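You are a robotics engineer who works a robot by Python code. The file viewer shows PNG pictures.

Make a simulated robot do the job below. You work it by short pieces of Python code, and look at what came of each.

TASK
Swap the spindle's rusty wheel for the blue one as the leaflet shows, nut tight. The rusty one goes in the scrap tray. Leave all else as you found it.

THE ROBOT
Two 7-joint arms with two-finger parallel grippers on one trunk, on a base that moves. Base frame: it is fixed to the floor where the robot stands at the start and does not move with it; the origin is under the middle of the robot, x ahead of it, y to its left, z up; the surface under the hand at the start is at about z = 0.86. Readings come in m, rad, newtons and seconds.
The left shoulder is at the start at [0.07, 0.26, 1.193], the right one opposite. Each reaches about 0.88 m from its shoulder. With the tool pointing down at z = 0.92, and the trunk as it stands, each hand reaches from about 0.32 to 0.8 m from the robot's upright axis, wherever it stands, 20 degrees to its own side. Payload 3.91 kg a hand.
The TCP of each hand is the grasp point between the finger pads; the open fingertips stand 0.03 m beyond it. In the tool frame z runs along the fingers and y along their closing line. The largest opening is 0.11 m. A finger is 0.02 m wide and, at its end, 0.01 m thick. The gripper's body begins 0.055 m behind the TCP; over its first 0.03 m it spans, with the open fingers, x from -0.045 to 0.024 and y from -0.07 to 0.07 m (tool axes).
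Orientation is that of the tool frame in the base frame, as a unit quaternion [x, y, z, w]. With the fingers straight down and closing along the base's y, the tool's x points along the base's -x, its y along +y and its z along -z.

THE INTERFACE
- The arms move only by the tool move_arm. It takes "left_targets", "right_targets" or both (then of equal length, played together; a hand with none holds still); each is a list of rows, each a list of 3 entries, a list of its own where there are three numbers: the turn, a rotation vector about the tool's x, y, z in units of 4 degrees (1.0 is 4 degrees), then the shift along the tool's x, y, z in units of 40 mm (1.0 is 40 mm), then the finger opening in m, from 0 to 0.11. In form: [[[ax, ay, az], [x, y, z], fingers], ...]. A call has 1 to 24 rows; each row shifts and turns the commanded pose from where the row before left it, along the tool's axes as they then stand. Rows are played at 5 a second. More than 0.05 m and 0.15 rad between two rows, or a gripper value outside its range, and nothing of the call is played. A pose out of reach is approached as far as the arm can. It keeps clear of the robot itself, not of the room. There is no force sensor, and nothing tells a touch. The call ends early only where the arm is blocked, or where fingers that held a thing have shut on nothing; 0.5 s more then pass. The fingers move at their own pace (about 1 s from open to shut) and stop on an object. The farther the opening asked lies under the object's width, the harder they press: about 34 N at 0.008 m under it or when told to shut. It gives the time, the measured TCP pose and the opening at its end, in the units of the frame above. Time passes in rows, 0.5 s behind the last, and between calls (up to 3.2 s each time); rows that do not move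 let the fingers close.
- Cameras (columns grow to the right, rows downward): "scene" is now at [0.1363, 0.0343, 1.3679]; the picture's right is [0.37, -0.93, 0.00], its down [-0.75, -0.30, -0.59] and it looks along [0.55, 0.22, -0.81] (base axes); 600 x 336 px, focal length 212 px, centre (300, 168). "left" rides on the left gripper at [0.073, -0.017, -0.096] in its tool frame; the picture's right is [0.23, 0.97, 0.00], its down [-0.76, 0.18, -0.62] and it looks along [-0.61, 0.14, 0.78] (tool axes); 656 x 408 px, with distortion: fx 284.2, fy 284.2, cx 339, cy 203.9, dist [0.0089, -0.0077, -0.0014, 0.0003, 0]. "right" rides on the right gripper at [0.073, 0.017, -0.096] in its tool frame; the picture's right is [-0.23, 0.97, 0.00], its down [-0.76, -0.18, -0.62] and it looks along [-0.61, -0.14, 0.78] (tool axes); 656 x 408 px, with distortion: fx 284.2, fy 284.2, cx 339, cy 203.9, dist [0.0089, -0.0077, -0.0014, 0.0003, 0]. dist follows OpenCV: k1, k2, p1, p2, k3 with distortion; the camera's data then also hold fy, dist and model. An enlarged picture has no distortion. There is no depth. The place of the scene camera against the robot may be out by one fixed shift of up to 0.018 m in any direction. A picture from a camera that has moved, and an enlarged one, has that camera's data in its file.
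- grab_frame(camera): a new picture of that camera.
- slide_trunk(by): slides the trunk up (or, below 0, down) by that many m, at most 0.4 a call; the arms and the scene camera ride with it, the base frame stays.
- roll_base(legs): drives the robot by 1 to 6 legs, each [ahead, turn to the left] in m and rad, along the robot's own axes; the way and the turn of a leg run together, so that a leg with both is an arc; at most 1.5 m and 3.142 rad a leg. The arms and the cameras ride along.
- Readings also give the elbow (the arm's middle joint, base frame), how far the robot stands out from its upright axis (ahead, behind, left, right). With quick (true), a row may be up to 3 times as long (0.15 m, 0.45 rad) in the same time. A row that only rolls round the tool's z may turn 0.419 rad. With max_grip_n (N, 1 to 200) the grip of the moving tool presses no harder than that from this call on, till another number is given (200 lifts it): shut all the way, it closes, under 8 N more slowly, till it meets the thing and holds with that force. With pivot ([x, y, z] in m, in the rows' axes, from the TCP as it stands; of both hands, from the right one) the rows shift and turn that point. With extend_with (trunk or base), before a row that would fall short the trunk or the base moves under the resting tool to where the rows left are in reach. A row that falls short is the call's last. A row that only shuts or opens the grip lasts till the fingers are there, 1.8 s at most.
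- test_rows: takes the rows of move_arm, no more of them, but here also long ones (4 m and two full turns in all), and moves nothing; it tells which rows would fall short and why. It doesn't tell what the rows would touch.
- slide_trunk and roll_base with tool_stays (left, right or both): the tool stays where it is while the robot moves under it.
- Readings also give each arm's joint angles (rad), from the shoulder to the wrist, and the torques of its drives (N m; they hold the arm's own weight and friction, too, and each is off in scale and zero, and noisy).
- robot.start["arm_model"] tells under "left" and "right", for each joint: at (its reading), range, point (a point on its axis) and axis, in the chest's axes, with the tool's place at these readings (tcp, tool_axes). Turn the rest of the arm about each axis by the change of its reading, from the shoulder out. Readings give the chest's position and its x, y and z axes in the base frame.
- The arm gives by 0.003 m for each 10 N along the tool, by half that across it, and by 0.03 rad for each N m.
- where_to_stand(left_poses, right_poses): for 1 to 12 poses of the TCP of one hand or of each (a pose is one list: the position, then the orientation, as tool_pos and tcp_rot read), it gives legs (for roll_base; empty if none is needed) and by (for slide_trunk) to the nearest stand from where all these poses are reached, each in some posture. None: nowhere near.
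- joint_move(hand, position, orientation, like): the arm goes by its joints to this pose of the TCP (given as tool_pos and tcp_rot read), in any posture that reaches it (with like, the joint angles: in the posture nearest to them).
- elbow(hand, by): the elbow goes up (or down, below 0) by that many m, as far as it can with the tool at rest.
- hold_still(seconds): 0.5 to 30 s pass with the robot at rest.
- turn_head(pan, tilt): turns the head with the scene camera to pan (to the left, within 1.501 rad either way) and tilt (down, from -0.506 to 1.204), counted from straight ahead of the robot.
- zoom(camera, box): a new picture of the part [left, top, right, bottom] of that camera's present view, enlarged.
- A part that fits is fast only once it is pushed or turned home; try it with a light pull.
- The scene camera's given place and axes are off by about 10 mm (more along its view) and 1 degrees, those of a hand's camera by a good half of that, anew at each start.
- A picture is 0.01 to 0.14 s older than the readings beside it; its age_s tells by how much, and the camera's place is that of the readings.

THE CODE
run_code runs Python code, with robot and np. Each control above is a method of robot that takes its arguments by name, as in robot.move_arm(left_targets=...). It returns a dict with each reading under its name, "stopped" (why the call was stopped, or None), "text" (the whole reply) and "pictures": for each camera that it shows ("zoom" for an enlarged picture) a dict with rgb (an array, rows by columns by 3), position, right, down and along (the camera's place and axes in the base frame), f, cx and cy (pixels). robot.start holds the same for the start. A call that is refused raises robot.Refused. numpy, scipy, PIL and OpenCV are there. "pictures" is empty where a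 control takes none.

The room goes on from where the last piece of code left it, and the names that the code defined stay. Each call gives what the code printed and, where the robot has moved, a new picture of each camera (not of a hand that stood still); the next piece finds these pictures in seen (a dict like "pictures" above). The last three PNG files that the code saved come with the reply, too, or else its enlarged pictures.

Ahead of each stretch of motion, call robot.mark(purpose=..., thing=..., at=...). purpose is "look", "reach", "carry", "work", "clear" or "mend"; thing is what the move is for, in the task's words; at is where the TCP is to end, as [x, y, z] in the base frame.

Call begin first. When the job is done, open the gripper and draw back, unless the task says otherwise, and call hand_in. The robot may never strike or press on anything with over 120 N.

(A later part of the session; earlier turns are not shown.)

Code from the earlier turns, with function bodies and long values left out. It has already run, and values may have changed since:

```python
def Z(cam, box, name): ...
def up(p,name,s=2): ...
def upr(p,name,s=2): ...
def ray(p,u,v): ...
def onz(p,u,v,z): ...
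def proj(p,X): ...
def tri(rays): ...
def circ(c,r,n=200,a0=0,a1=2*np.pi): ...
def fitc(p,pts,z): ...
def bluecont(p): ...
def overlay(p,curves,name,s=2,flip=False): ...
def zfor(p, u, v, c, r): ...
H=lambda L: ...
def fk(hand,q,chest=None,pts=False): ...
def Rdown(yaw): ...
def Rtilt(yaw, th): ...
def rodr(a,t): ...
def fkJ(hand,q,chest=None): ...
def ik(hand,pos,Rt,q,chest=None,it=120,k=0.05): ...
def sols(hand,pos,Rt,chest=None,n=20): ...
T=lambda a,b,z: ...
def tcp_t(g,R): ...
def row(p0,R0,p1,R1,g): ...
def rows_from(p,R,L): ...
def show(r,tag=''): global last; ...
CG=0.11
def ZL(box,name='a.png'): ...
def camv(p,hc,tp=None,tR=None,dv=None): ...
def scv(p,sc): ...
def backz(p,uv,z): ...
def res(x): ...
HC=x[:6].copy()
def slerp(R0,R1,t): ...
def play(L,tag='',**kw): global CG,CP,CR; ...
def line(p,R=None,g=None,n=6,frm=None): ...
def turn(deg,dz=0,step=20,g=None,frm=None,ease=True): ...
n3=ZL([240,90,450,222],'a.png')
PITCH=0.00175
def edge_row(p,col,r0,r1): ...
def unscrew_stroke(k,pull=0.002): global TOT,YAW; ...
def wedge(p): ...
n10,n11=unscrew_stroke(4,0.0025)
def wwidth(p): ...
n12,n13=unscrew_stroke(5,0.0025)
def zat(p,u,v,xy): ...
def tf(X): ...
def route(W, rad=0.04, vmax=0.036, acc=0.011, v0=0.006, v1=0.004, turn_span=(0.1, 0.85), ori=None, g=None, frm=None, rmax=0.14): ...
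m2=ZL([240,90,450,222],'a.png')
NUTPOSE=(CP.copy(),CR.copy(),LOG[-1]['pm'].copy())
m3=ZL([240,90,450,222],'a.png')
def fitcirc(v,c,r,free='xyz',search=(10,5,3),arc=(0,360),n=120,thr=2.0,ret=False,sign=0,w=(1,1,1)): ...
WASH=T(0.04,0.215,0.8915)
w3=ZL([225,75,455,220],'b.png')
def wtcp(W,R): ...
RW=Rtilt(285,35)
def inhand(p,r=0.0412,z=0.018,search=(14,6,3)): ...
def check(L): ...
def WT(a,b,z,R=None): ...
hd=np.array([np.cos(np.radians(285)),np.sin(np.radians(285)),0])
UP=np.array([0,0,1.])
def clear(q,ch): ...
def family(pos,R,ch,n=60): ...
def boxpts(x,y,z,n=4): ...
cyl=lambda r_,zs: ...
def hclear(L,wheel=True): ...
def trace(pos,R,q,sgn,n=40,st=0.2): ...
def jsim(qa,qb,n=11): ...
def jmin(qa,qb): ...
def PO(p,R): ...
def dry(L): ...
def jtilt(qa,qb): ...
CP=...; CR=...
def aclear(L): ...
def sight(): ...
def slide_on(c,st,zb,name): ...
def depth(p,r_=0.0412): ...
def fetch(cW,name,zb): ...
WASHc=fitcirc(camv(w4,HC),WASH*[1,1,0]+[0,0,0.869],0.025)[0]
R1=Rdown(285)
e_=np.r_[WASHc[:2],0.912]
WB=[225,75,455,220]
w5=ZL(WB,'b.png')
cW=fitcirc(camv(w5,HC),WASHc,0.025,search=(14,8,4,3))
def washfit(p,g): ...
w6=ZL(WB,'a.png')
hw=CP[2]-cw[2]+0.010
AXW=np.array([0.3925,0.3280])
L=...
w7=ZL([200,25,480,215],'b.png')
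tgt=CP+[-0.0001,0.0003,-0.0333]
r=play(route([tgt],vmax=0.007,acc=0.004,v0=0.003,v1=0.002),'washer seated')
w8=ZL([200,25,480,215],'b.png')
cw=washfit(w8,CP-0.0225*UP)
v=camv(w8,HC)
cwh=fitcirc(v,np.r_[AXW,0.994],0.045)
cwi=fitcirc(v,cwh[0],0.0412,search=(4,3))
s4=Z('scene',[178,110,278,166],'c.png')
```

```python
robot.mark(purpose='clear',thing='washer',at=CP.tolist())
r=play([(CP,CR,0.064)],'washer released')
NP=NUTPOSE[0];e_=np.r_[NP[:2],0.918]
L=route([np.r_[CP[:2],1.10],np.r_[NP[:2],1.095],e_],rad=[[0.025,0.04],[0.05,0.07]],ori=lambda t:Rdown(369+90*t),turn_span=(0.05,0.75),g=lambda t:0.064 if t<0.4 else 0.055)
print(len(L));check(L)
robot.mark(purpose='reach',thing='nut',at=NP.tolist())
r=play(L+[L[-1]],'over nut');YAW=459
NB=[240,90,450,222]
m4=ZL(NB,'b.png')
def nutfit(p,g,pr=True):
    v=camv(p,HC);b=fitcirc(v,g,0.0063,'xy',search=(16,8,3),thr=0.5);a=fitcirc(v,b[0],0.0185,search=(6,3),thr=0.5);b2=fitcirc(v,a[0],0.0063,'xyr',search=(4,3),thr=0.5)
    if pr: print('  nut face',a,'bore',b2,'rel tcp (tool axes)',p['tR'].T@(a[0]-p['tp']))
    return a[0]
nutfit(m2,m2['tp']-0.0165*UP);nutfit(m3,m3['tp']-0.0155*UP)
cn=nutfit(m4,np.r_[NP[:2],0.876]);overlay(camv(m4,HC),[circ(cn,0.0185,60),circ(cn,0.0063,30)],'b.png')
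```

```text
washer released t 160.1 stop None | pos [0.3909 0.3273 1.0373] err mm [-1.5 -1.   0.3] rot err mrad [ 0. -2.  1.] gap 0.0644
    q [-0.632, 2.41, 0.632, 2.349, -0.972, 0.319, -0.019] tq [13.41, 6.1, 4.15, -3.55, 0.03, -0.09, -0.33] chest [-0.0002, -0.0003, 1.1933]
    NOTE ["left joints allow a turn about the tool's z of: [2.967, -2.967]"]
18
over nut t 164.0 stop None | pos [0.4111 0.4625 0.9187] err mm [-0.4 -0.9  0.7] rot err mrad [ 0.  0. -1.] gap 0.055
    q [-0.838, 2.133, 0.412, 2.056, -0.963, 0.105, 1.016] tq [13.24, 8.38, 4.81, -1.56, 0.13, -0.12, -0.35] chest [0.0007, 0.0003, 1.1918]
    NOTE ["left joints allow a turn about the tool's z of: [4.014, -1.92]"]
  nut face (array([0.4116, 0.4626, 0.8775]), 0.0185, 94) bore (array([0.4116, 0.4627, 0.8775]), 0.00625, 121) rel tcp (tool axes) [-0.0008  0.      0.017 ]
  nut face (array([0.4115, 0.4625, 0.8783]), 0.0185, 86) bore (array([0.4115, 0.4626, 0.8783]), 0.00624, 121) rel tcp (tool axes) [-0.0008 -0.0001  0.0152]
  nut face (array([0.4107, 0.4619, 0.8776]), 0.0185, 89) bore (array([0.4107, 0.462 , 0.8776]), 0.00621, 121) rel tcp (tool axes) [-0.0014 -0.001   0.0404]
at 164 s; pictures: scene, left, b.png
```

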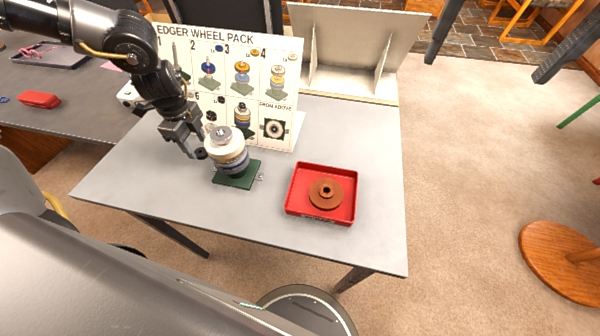

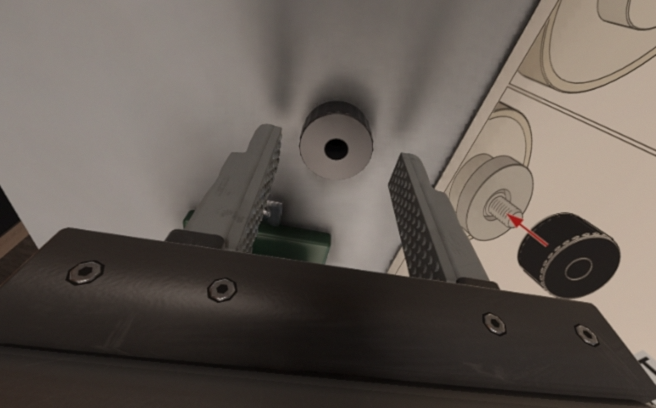

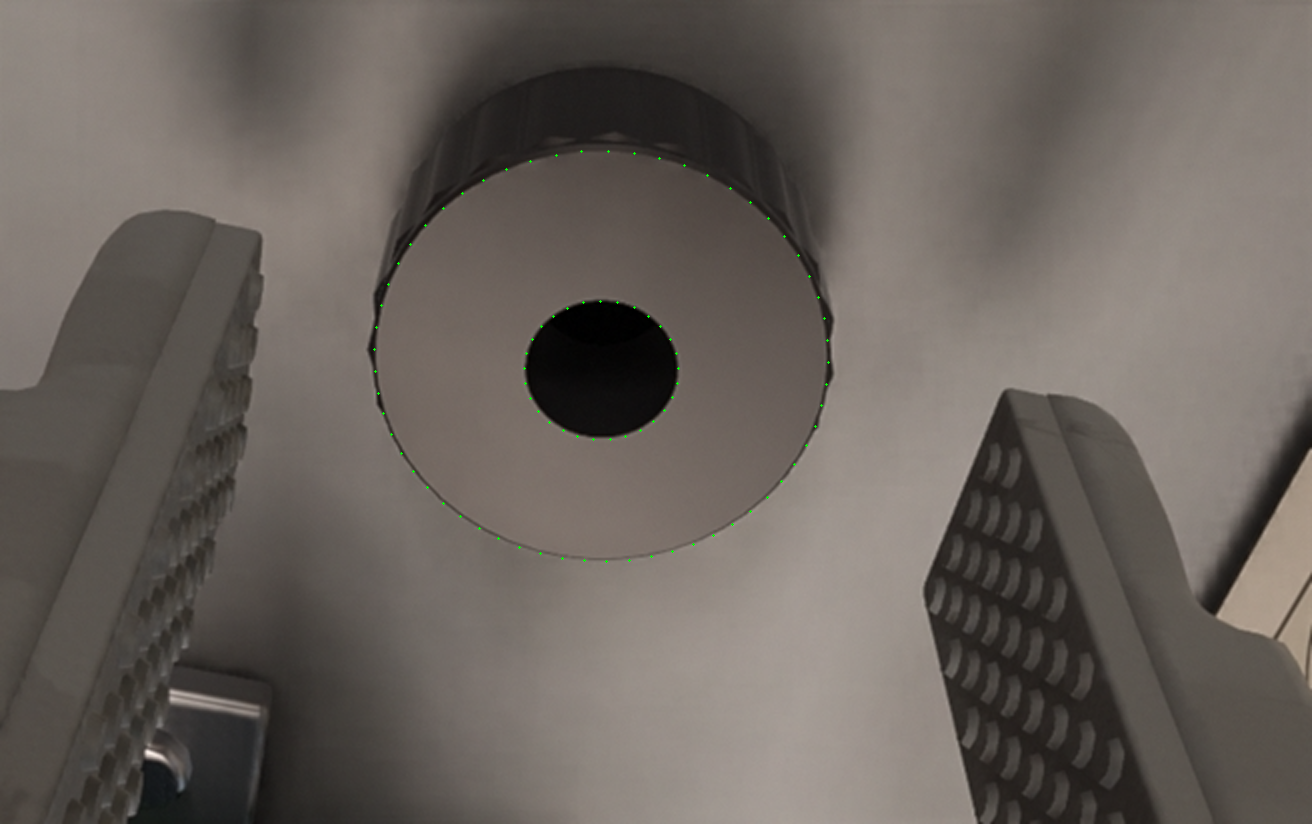

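```python
tgt=cn-CR@np.array([-0.0008,0,0.0158])
r=play(line(tgt,n=4)+[(tgt,CR,CG),(tgt,CR,0.0)],'grip nut')
m5=ZL(NB,'a.png');cn=nutfit(m5,CP-0.016*UP);assert 0.035<r['left_finger_gap']<0.039
NREL=CR.T@(cn-CP)
L=route([np.r_[CP[:2],1.09],np.r_[AXW,1.098],np.r_[AXW,1.0705]],rad=[[0.07,0.05],[0.04,0.022]],ori=lambda t:Rdown(459+75*t),turn_span=(0.3,0.95),vmax=0.032);check(L)
robot.mark(purpose='carry',thing='nut',at=np.r_[AXW,1.058].tolist())
r=play(L+[L[-1]],'nut over stud');YAW=534
def whitefit(p,z=0.993):
    v=camv(p,HC);a=fitcirc(v,np.r_[AXW,z],0.045,search=(14,7,3));b=fitcirc(v,a[0],0.0412,search=(4,3));print('  white',a,b,'rel tcp (tool axes)',p['tR'].T@((a[0]+b[0])/2-p['tp']));return (a[0]+b[0])/2
m6=ZL([200,25,480,215],'b.png');cwh=whitefit(m6);whitefit(n13);whitefit(n11)
overlay(camv(m6,HC),[circ(cwh,0.045,80),circ(cwh+0.022*UP,0.025,60)],'b.png')
s4=Z('scene',[190,108,260,148],'c.png');up(s4,'c.png')
```

```text
grip nut t 165.9 stop None | pos [0.4098 0.463  0.8946] err mm [-0.8  0.4  1.2] rot err mrad [-0.  3. -1.] gap 0.0365
    q [-0.913, 2.142, 0.415, 2.039, -0.913, 0.063, 1.012] tq [13.37, 8.27, 4.62, -1.35, -0.03, -0.02, -0.3] chest [0.0007, 0.0001, 1.1919]
    NOTE ["left joints allow a turn about the tool's z of: [4.014, -1.92]"]
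  nut face (array([0.4106, 0.4626, 0.8754]), 0.0185, 93) bore (array([0.4106, 0.4627, 0.8754]), 0.00625, 121) rel tcp (tool axes) [-0.     0.     0.018]
nut over stud t 169.8 stop None | pos [0.392  0.327  1.0721] err mm [-0.5 -1.   1.6] rot err mrad [ 2. -2.  3.] gap 0.0365
    q [-0.572, 2.393, 0.7, 2.328, -1.047, 0.429, 2.85] tq [12.28, 6.31, 4.32, -5.25, 0.12, -0.08, -0.28] chest [0.0008, 0.0, 1.1916]
    NOTE ["left joints allow a turn about the tool's z of: [5.76, -0.175]"]
  white (array([0.3946, 0.3298, 0.9944]), 0.045, 60) (array([0.395 , 0.3299, 0.994 ]), 0.0412, 71) rel tcp (tool axes) [-0.0021  0.0021  0.0763]
  white (array([0.3938, 0.3285, 0.9928]), 0.045, 28) (array([0.3941, 0.3287, 0.9929]), 0.0412, 35) rel tcp (tool axes) [-0.0009  0.0001  0.07  ]
  white (array([0.3925, 0.3282, 0.9947]), 0.045, 10) (array([0.3931, 0.3284, 0.9944]), 0.0412, 12) rel tcp (tool axes) [ 0.0002 -0.0004  0.0668]
at 170 s; pictures: scene, left, a.png, b.png, c.png
```

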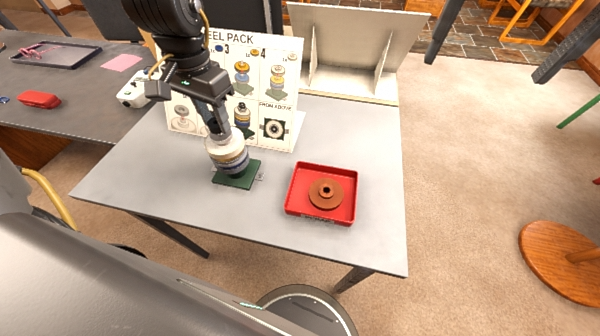

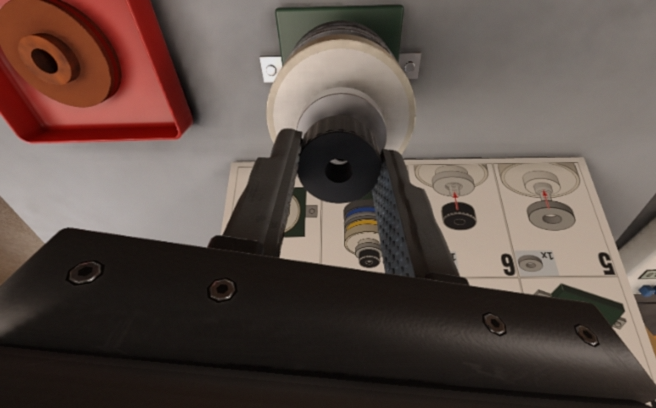

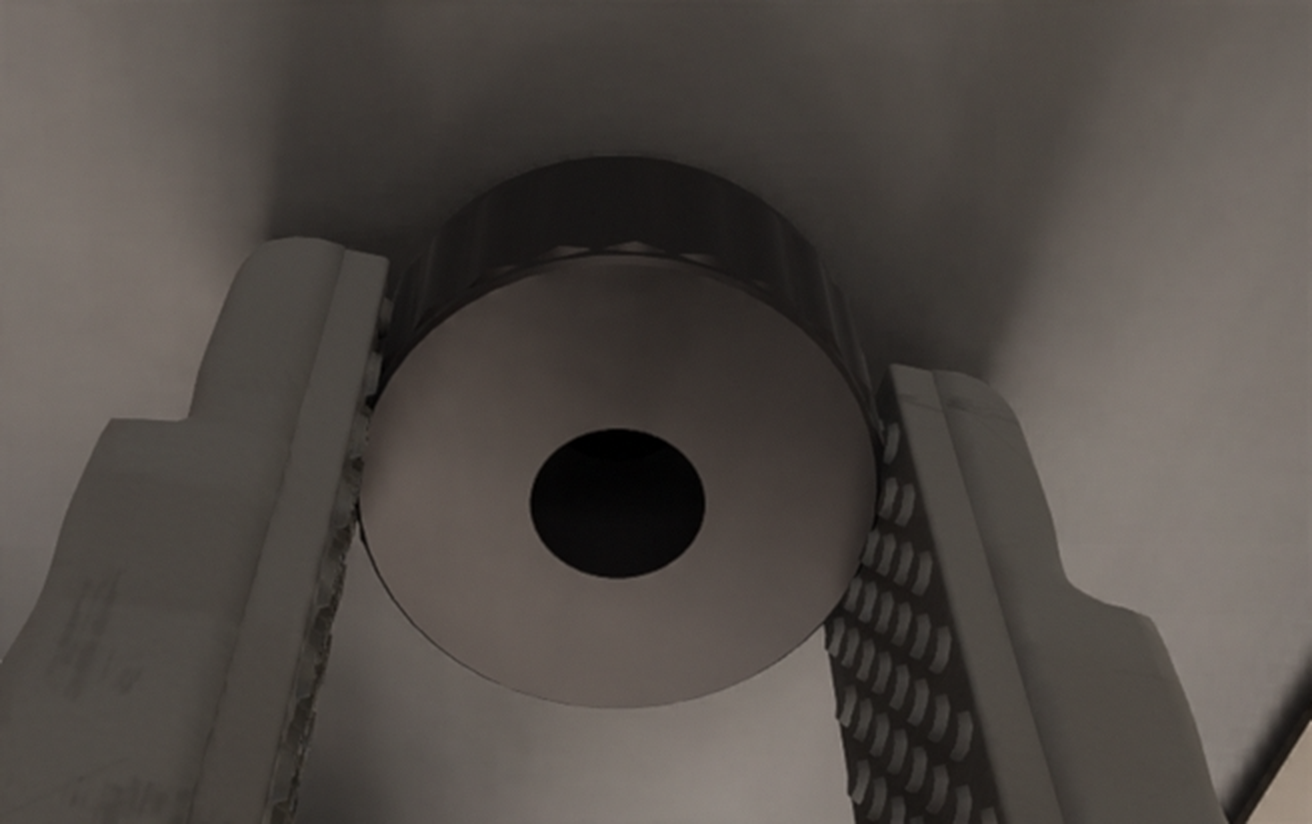

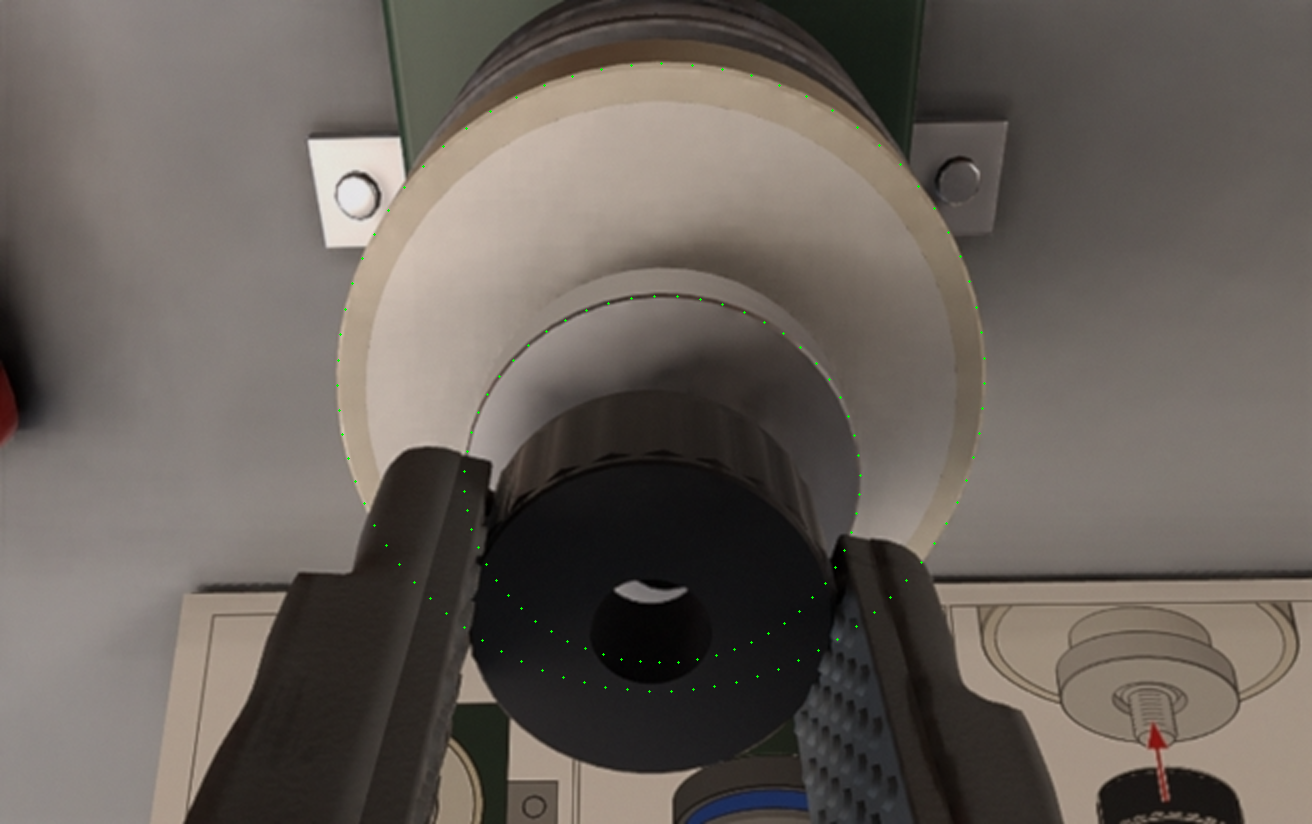

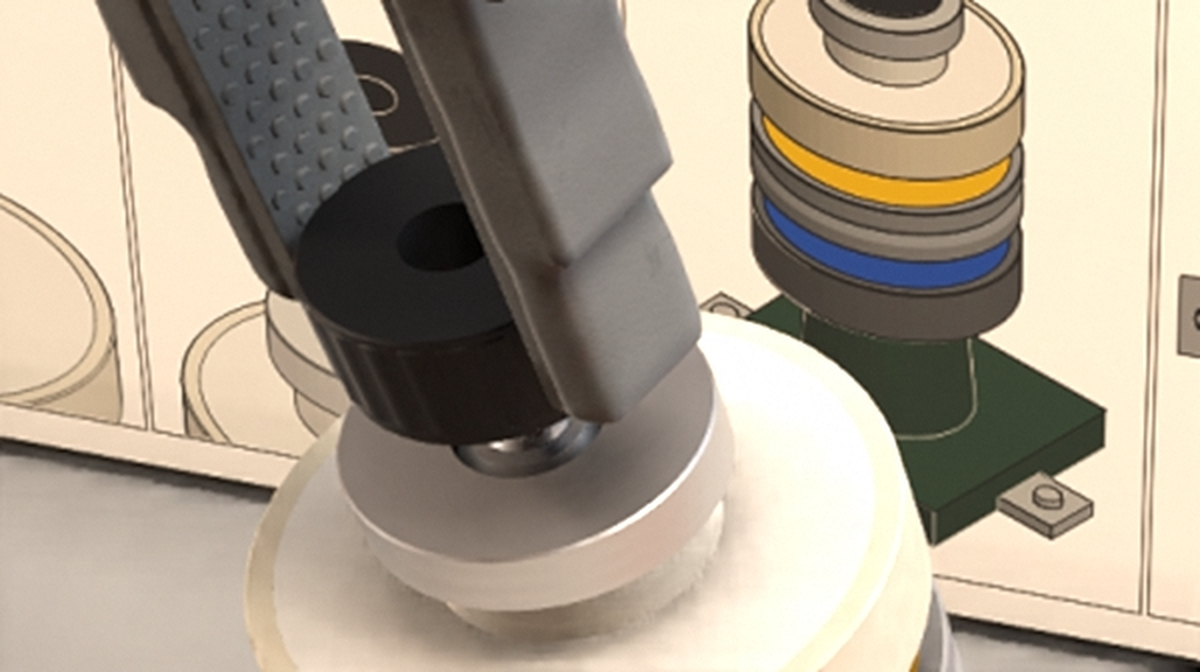

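```python
xy=np.array([0.3946,0.3297])
L=[(np.r_[xy,z],CR,0.0) for z in (1.070,1.069,1.067,1.0645,1.062,1.0595,1.058)]
r=play(L,'nut on thread')
NB2=[200,25,480,215]
def nutgap(p):
    cw_=whitefit(p,0.994);cn_=nutfit(p,p['tp']-0.017*UP+p['tR']@np.array([-0.0004,0,0]));print('  nut top above white face: %.2f mm'%((cn_[2]-cw_[2])*1000));return cw_,cn_
m7=ZL(NB2,'b.png');cw_,cn_=nutgap(m7);print('by grip',CP[2]-0.018-cw_[2])
m7b=ZL(NB,'a.png')
print('reference tight:');nutgap(n3)
s4=Z('scene',[190,108,260,148],'c.png');up(s4,'c.png')
```

```text
nut on thread t 171.6 stop None | pos [0.3938 0.3282 1.0618] err mm [-0.8 -1.5  3.8] rot err mrad [ 2. -0.  3.] gap 0.0365
    q [-0.597, 2.391, 0.689, 2.321, -1.038, 0.405, 2.841] tq [10.13, 6.84, 3.96, -4.71, 0.59, -0.42, -0.34] chest [-0.0017, 0.0009, 1.1925]
    NOTE ["left joints allow a turn about the tool's z of: [5.76, -0.175]"]
  white (array([0.3954, 0.3295, 0.9908]), 0.045, 62) (array([0.3958, 0.3297, 0.9903]), 0.0412, 72) rel tcp (tool axes) [-0.001   0.      0.0675]
  nut face (array([0.3936, 0.3296, 1.0409]), 0.0185, 68) bore (array([0.3939, 0.3298, 1.0409]), 0.00622, 96) rel tcp (tool axes) [ 0.001  -0.0002  0.0171]
  nut top above white face: 50.37 mm
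by grip 0.04947351030522262
reference tight:
  white (array([0.3938, 0.3292, 0.9963]), 0.045, 35) (array([0.3942, 0.3295, 0.9959]), 0.0412, 39) rel tcp (tool axes) [-0.0012  0.0002  0.0569]
  nut face (array([0.3936, 0.3291, 1.0378]), 0.0185, 56) bore (array([0.3936, 0.3291, 1.0378]), 0.00634, 104) rel tcp (tool axes) [-0.0007  0.0001  0.0152]
  nut top above white face: 41.74 mm
at 172 s; pictures: scene, left, b.png, a.png, c.png
```

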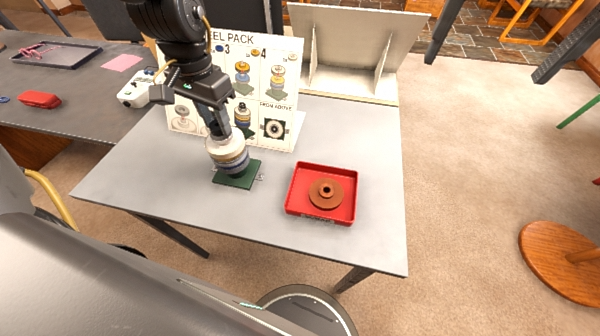

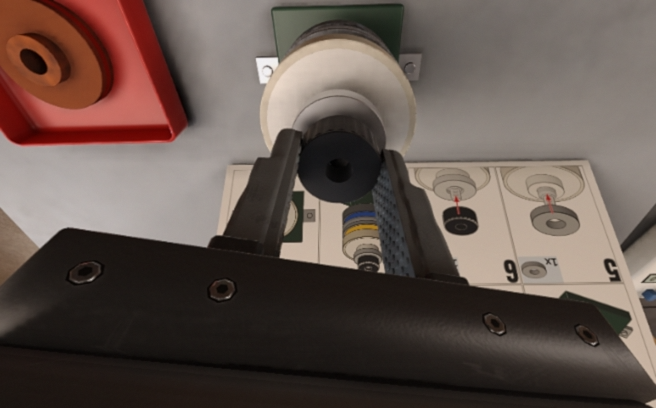

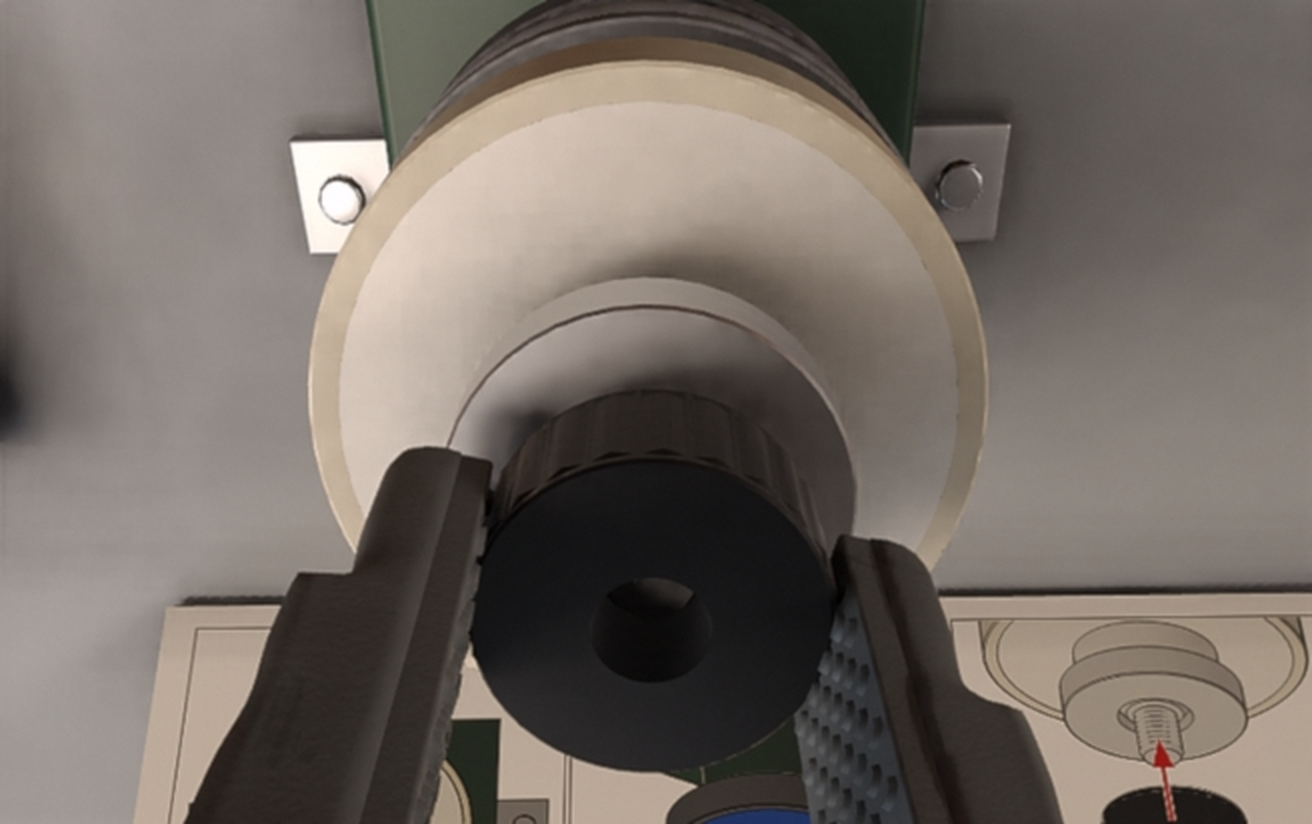

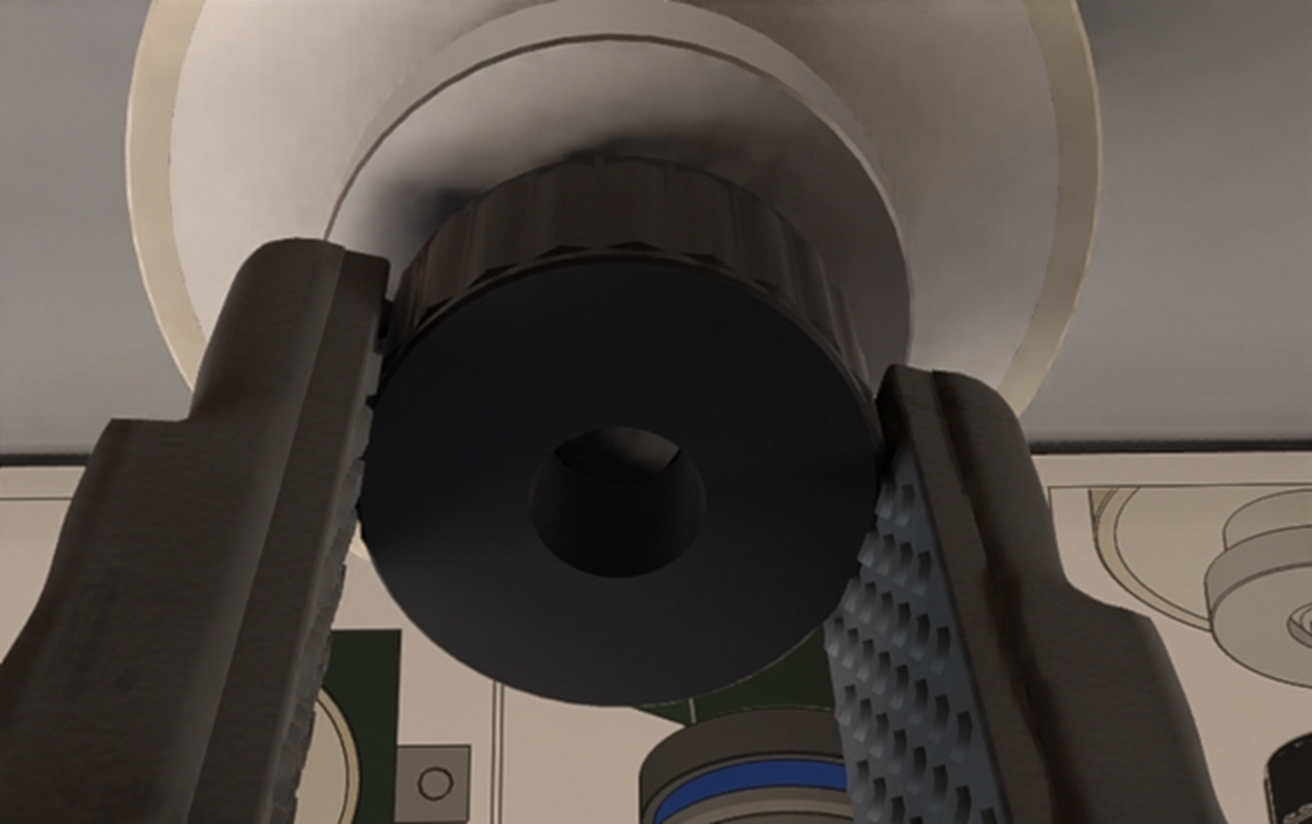

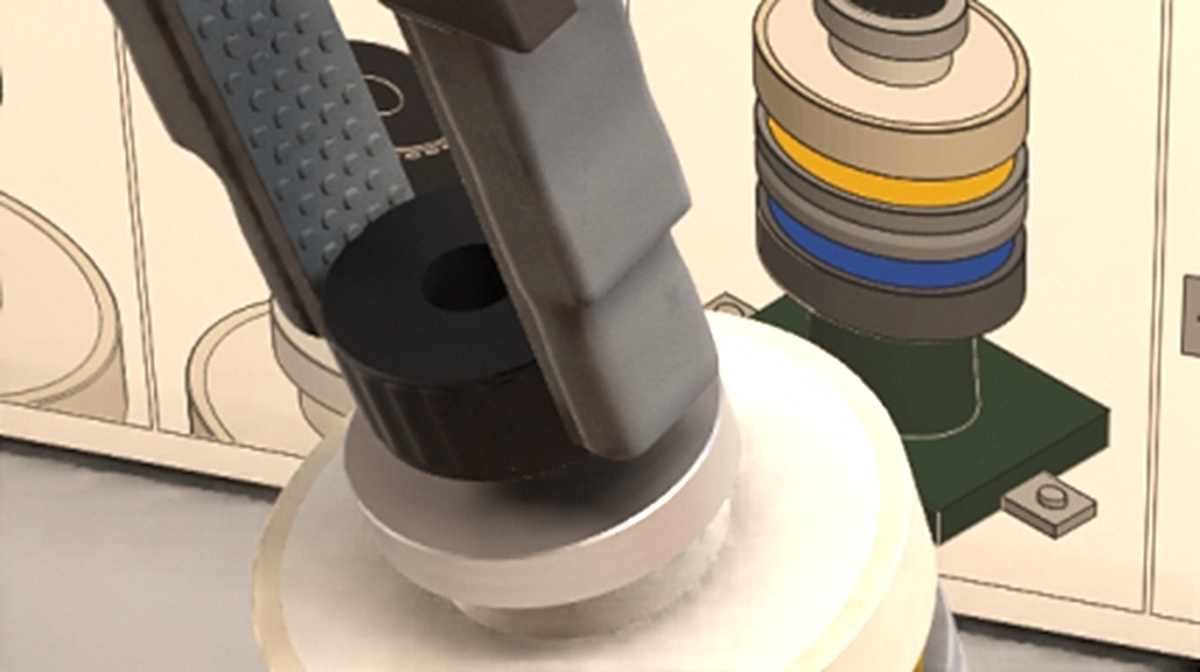

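```python
robot.mark(purpose='work',thing='nut',at=(CP-0.0015*UP).tolist())
x0_=CR[:,0].copy()
L=[(p+0.0008*(x0_-R[:,0]),R,g) for p,R,g in turn(-326,-0.0003,step=18)]
r=play(L,'screw 1');YAW-=326;TIN=326
k1=ZL(NB2,'b.png');cw_,cn_=nutgap(k1)
k1b=ZL(NB,'a.png');print(wwidth(m7b),wwidth(k1b))
s4=Z('scene',[190,108,260,148],'c.png');up(s4,'c.png')
```

```text
screw 1 t 175.9 stop None | pos [0.3926 0.3288 1.0606] err mm [-1.9 -1.4  2.9] rot err mrad [-2.  1.  4.] gap 0.0365
    q [-0.611, 2.374, 0.717, 2.323, -1.063, 0.403, -2.848] tq [11.92, 6.97, 3.91, -5.44, -0.03, -0.52, -0.38] chest [-0.001, -0.0003, 1.193]
    NOTE ["left joints allow a turn about the tool's z of: [0.0, -5.76]"]
  white (array([0.3918, 0.3282, 0.9938]), 0.045, 13) (array([0.3916, 0.3282, 0.9932]), 0.0412, 19) rel tcp (tool axes) [ 0.0034 -0.0004  0.0642]
  nut face (array([0.3937, 0.3296, 1.0406]), 0.0185, 78) bore (array([0.394 , 0.3298, 1.0406]), 0.00626, 104) rel tcp (tool axes) [ 0.001  -0.0001  0.0171]
  nut top above white face: 47.06 mm
488.7175111944611 492.49413472829485
at 176 s; pictures: scene, left, b.png, a.png, c.png
```

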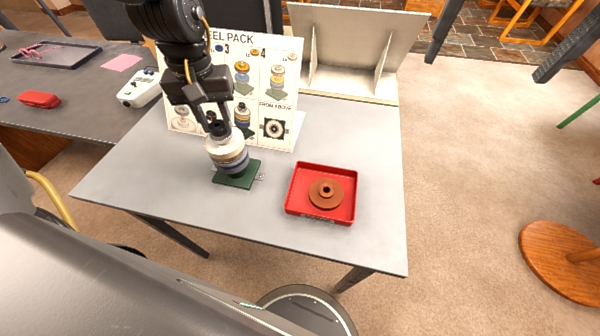

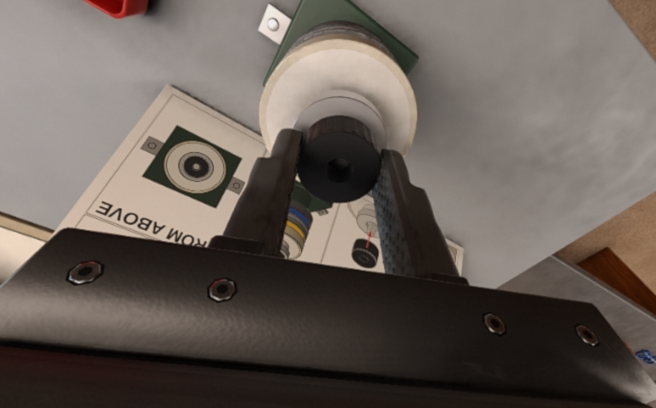

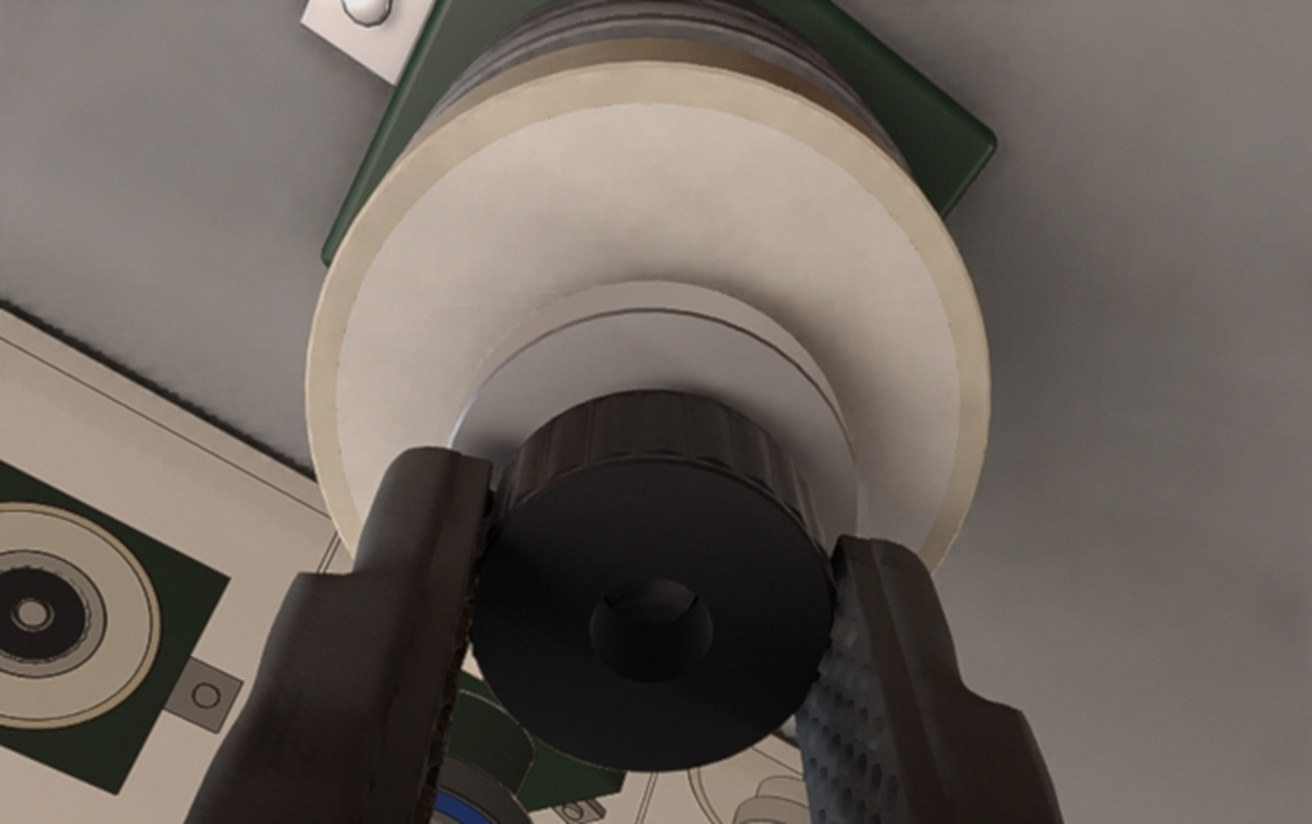

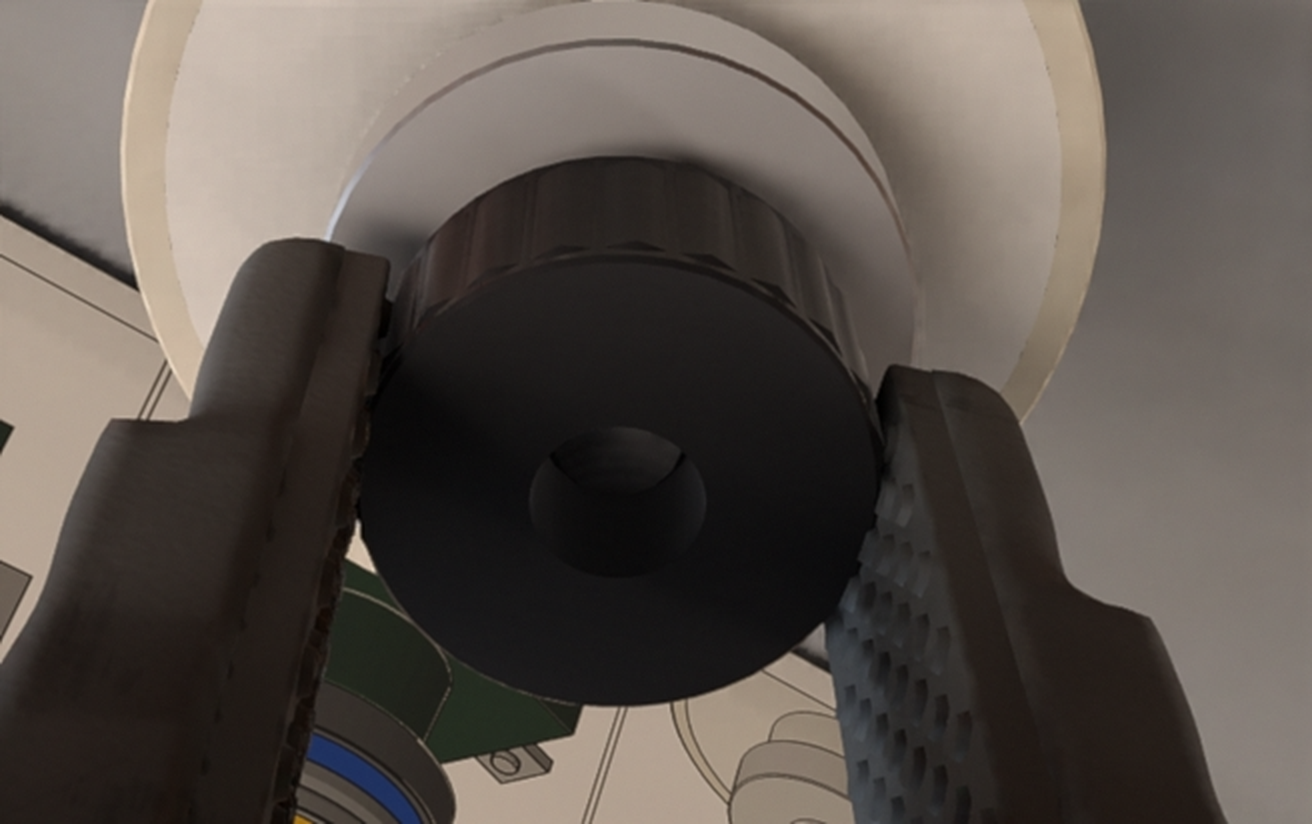

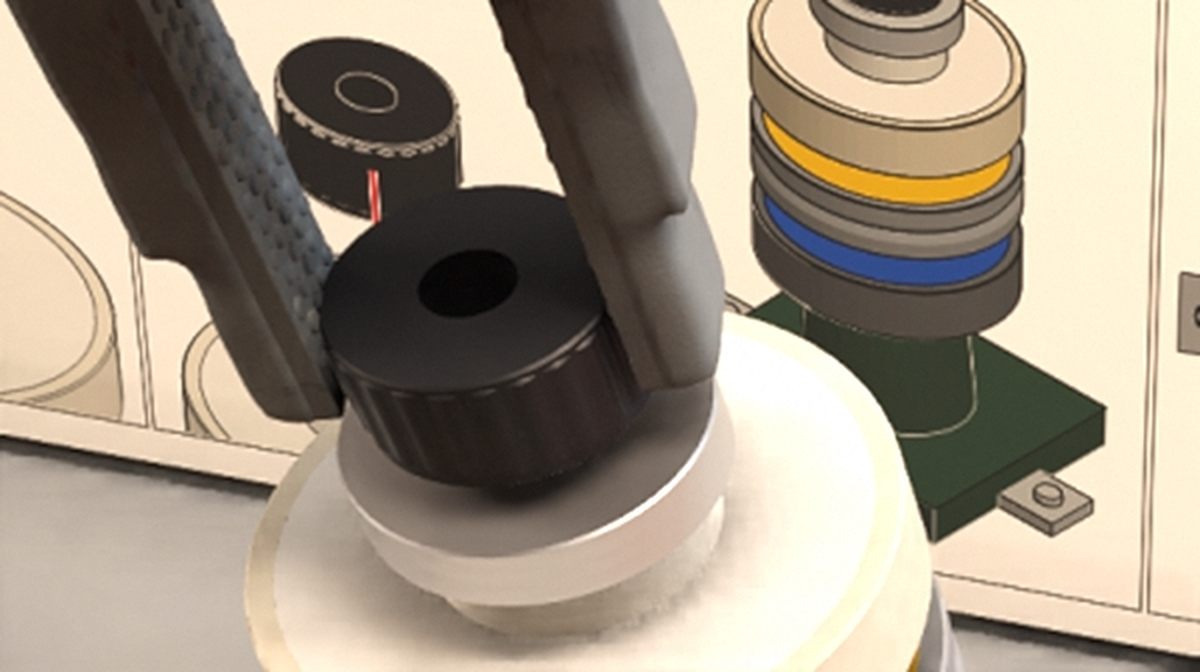

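```python
def whitefit(p,z=None):
    v=camv(p,HC);g=np.array([0.3925,0.3285,0.9948])+p['tp']-p['pm']-0.0008*p['tR'][:,0]
    a=max((fitcirc(v,g+d*UP,0.0412,search=(6,4,3)) for d in (-0.002,-0.001,0,0.001,0.002)),key=lambda k:k[2]);b=fitcirc(v,a[0],0.045,search=(3,3))
    m=(a[0]+b[0])/2;print('  white',m,a[2],b[2],'rel tcp (tool axes)',p['tR'].T@(m-p['tp']));return m
def rewind_grip(rem,deg=326):
    # rem: degrees still to go; the nut top stands 40.5 mm + rem*pitch over the white face
    global YAW
    p=CP.copy()
    L=[(p,CR,0.05)]+turn(deg,0,step=23,g=0.05,frm=(p,YAW));YAW+=deg
    play(L,'rewind')
    a=ZL(NB2,'c.png');m=whitefit(a)
    tgt=m+0.0009*CR[:,0]+UP*(0.0575+PITCH*rem/360);print('  correction mm',((tgt-CP)*1000).round(1));assert np.linalg.norm(tgt-CP)<0.005
    play([(tgt,CR,0.05),(tgt,CR,0.0)],'grip')
    a=ZL(NB,'a.png');return a
robot.mark(purpose='work',thing='nut',at=(CP-0.0016*UP).tolist())
k2=rewind_grip(1040)
r=play(turn(-326,-0.0019,step=21),'screw 2');YAW-=326;TIN+=326
k3=ZL(NB,'b.png');print(wwidth(k2),wwidth(k3))
s4=Z('scene',[190,108,260,148],'c.png');up(s4,'c.png')
```

```text
rewind t 180.0 stop None | pos [0.3941 0.3301 1.0582] err mm [-0.4 -0.1  0.5] rot err mrad [-0. -2.  1.] gap 0.0506
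    q [-0.6, 2.391, 0.684, 2.325, -1.037, 0.394, 2.84] tq [12.33, 6.31, 4.23, -4.1, 0.15, -0.09, -0.37] chest [0.001, 0.0003, 1.1933]
    NOTE ["left joints allow a turn about the tool's z of: [5.76, -0.175]"]
  white [0.3943 0.3287 0.9935] 74 57 rel tcp (tool axes) [ 0.0001 -0.0014  0.0642]
  correction mm [-1.1 -1.3 -1.7]
grip t 180.9 stop None | pos [0.3932 0.328  1.0565] err mm [-0.2 -0.8  0.5] rot err mrad [0. 0. 1.] gap 0.0368
    q [-0.604, 2.391, 0.684, 2.33, -1.033, 0.389, 2.845] tq [12.56, 6.36, 4.26, -4.64, 0.12, 0.07, -0.33] chest [0.0009, 0.0002, 1.1934]
    NOTE ["left joints allow a turn about the tool's z of: [5.76, -0.175]"]
screw 2 t 184.8 stop None | pos [0.3938 0.3276 1.0566] err mm [ 0.4 -1.2  2.5] rot err mrad [ 0.  0. -4.] gap 0.0368
    q [-0.634, 2.372, 0.731, 2.334, -1.07, 0.382, -2.845] tq [12.65, 7.25, 4.77, -3.31, 0.81, 0.25, -0.37] chest [0.0008, 0.0007, 1.1941]
    NOTE ["left joints allow a turn about the tool's z of: [0.175, -5.76]"]
500.29921400346996 504.52947062611315
at 185 s; pictures: scene, left, a.png, b.png, c.png
```

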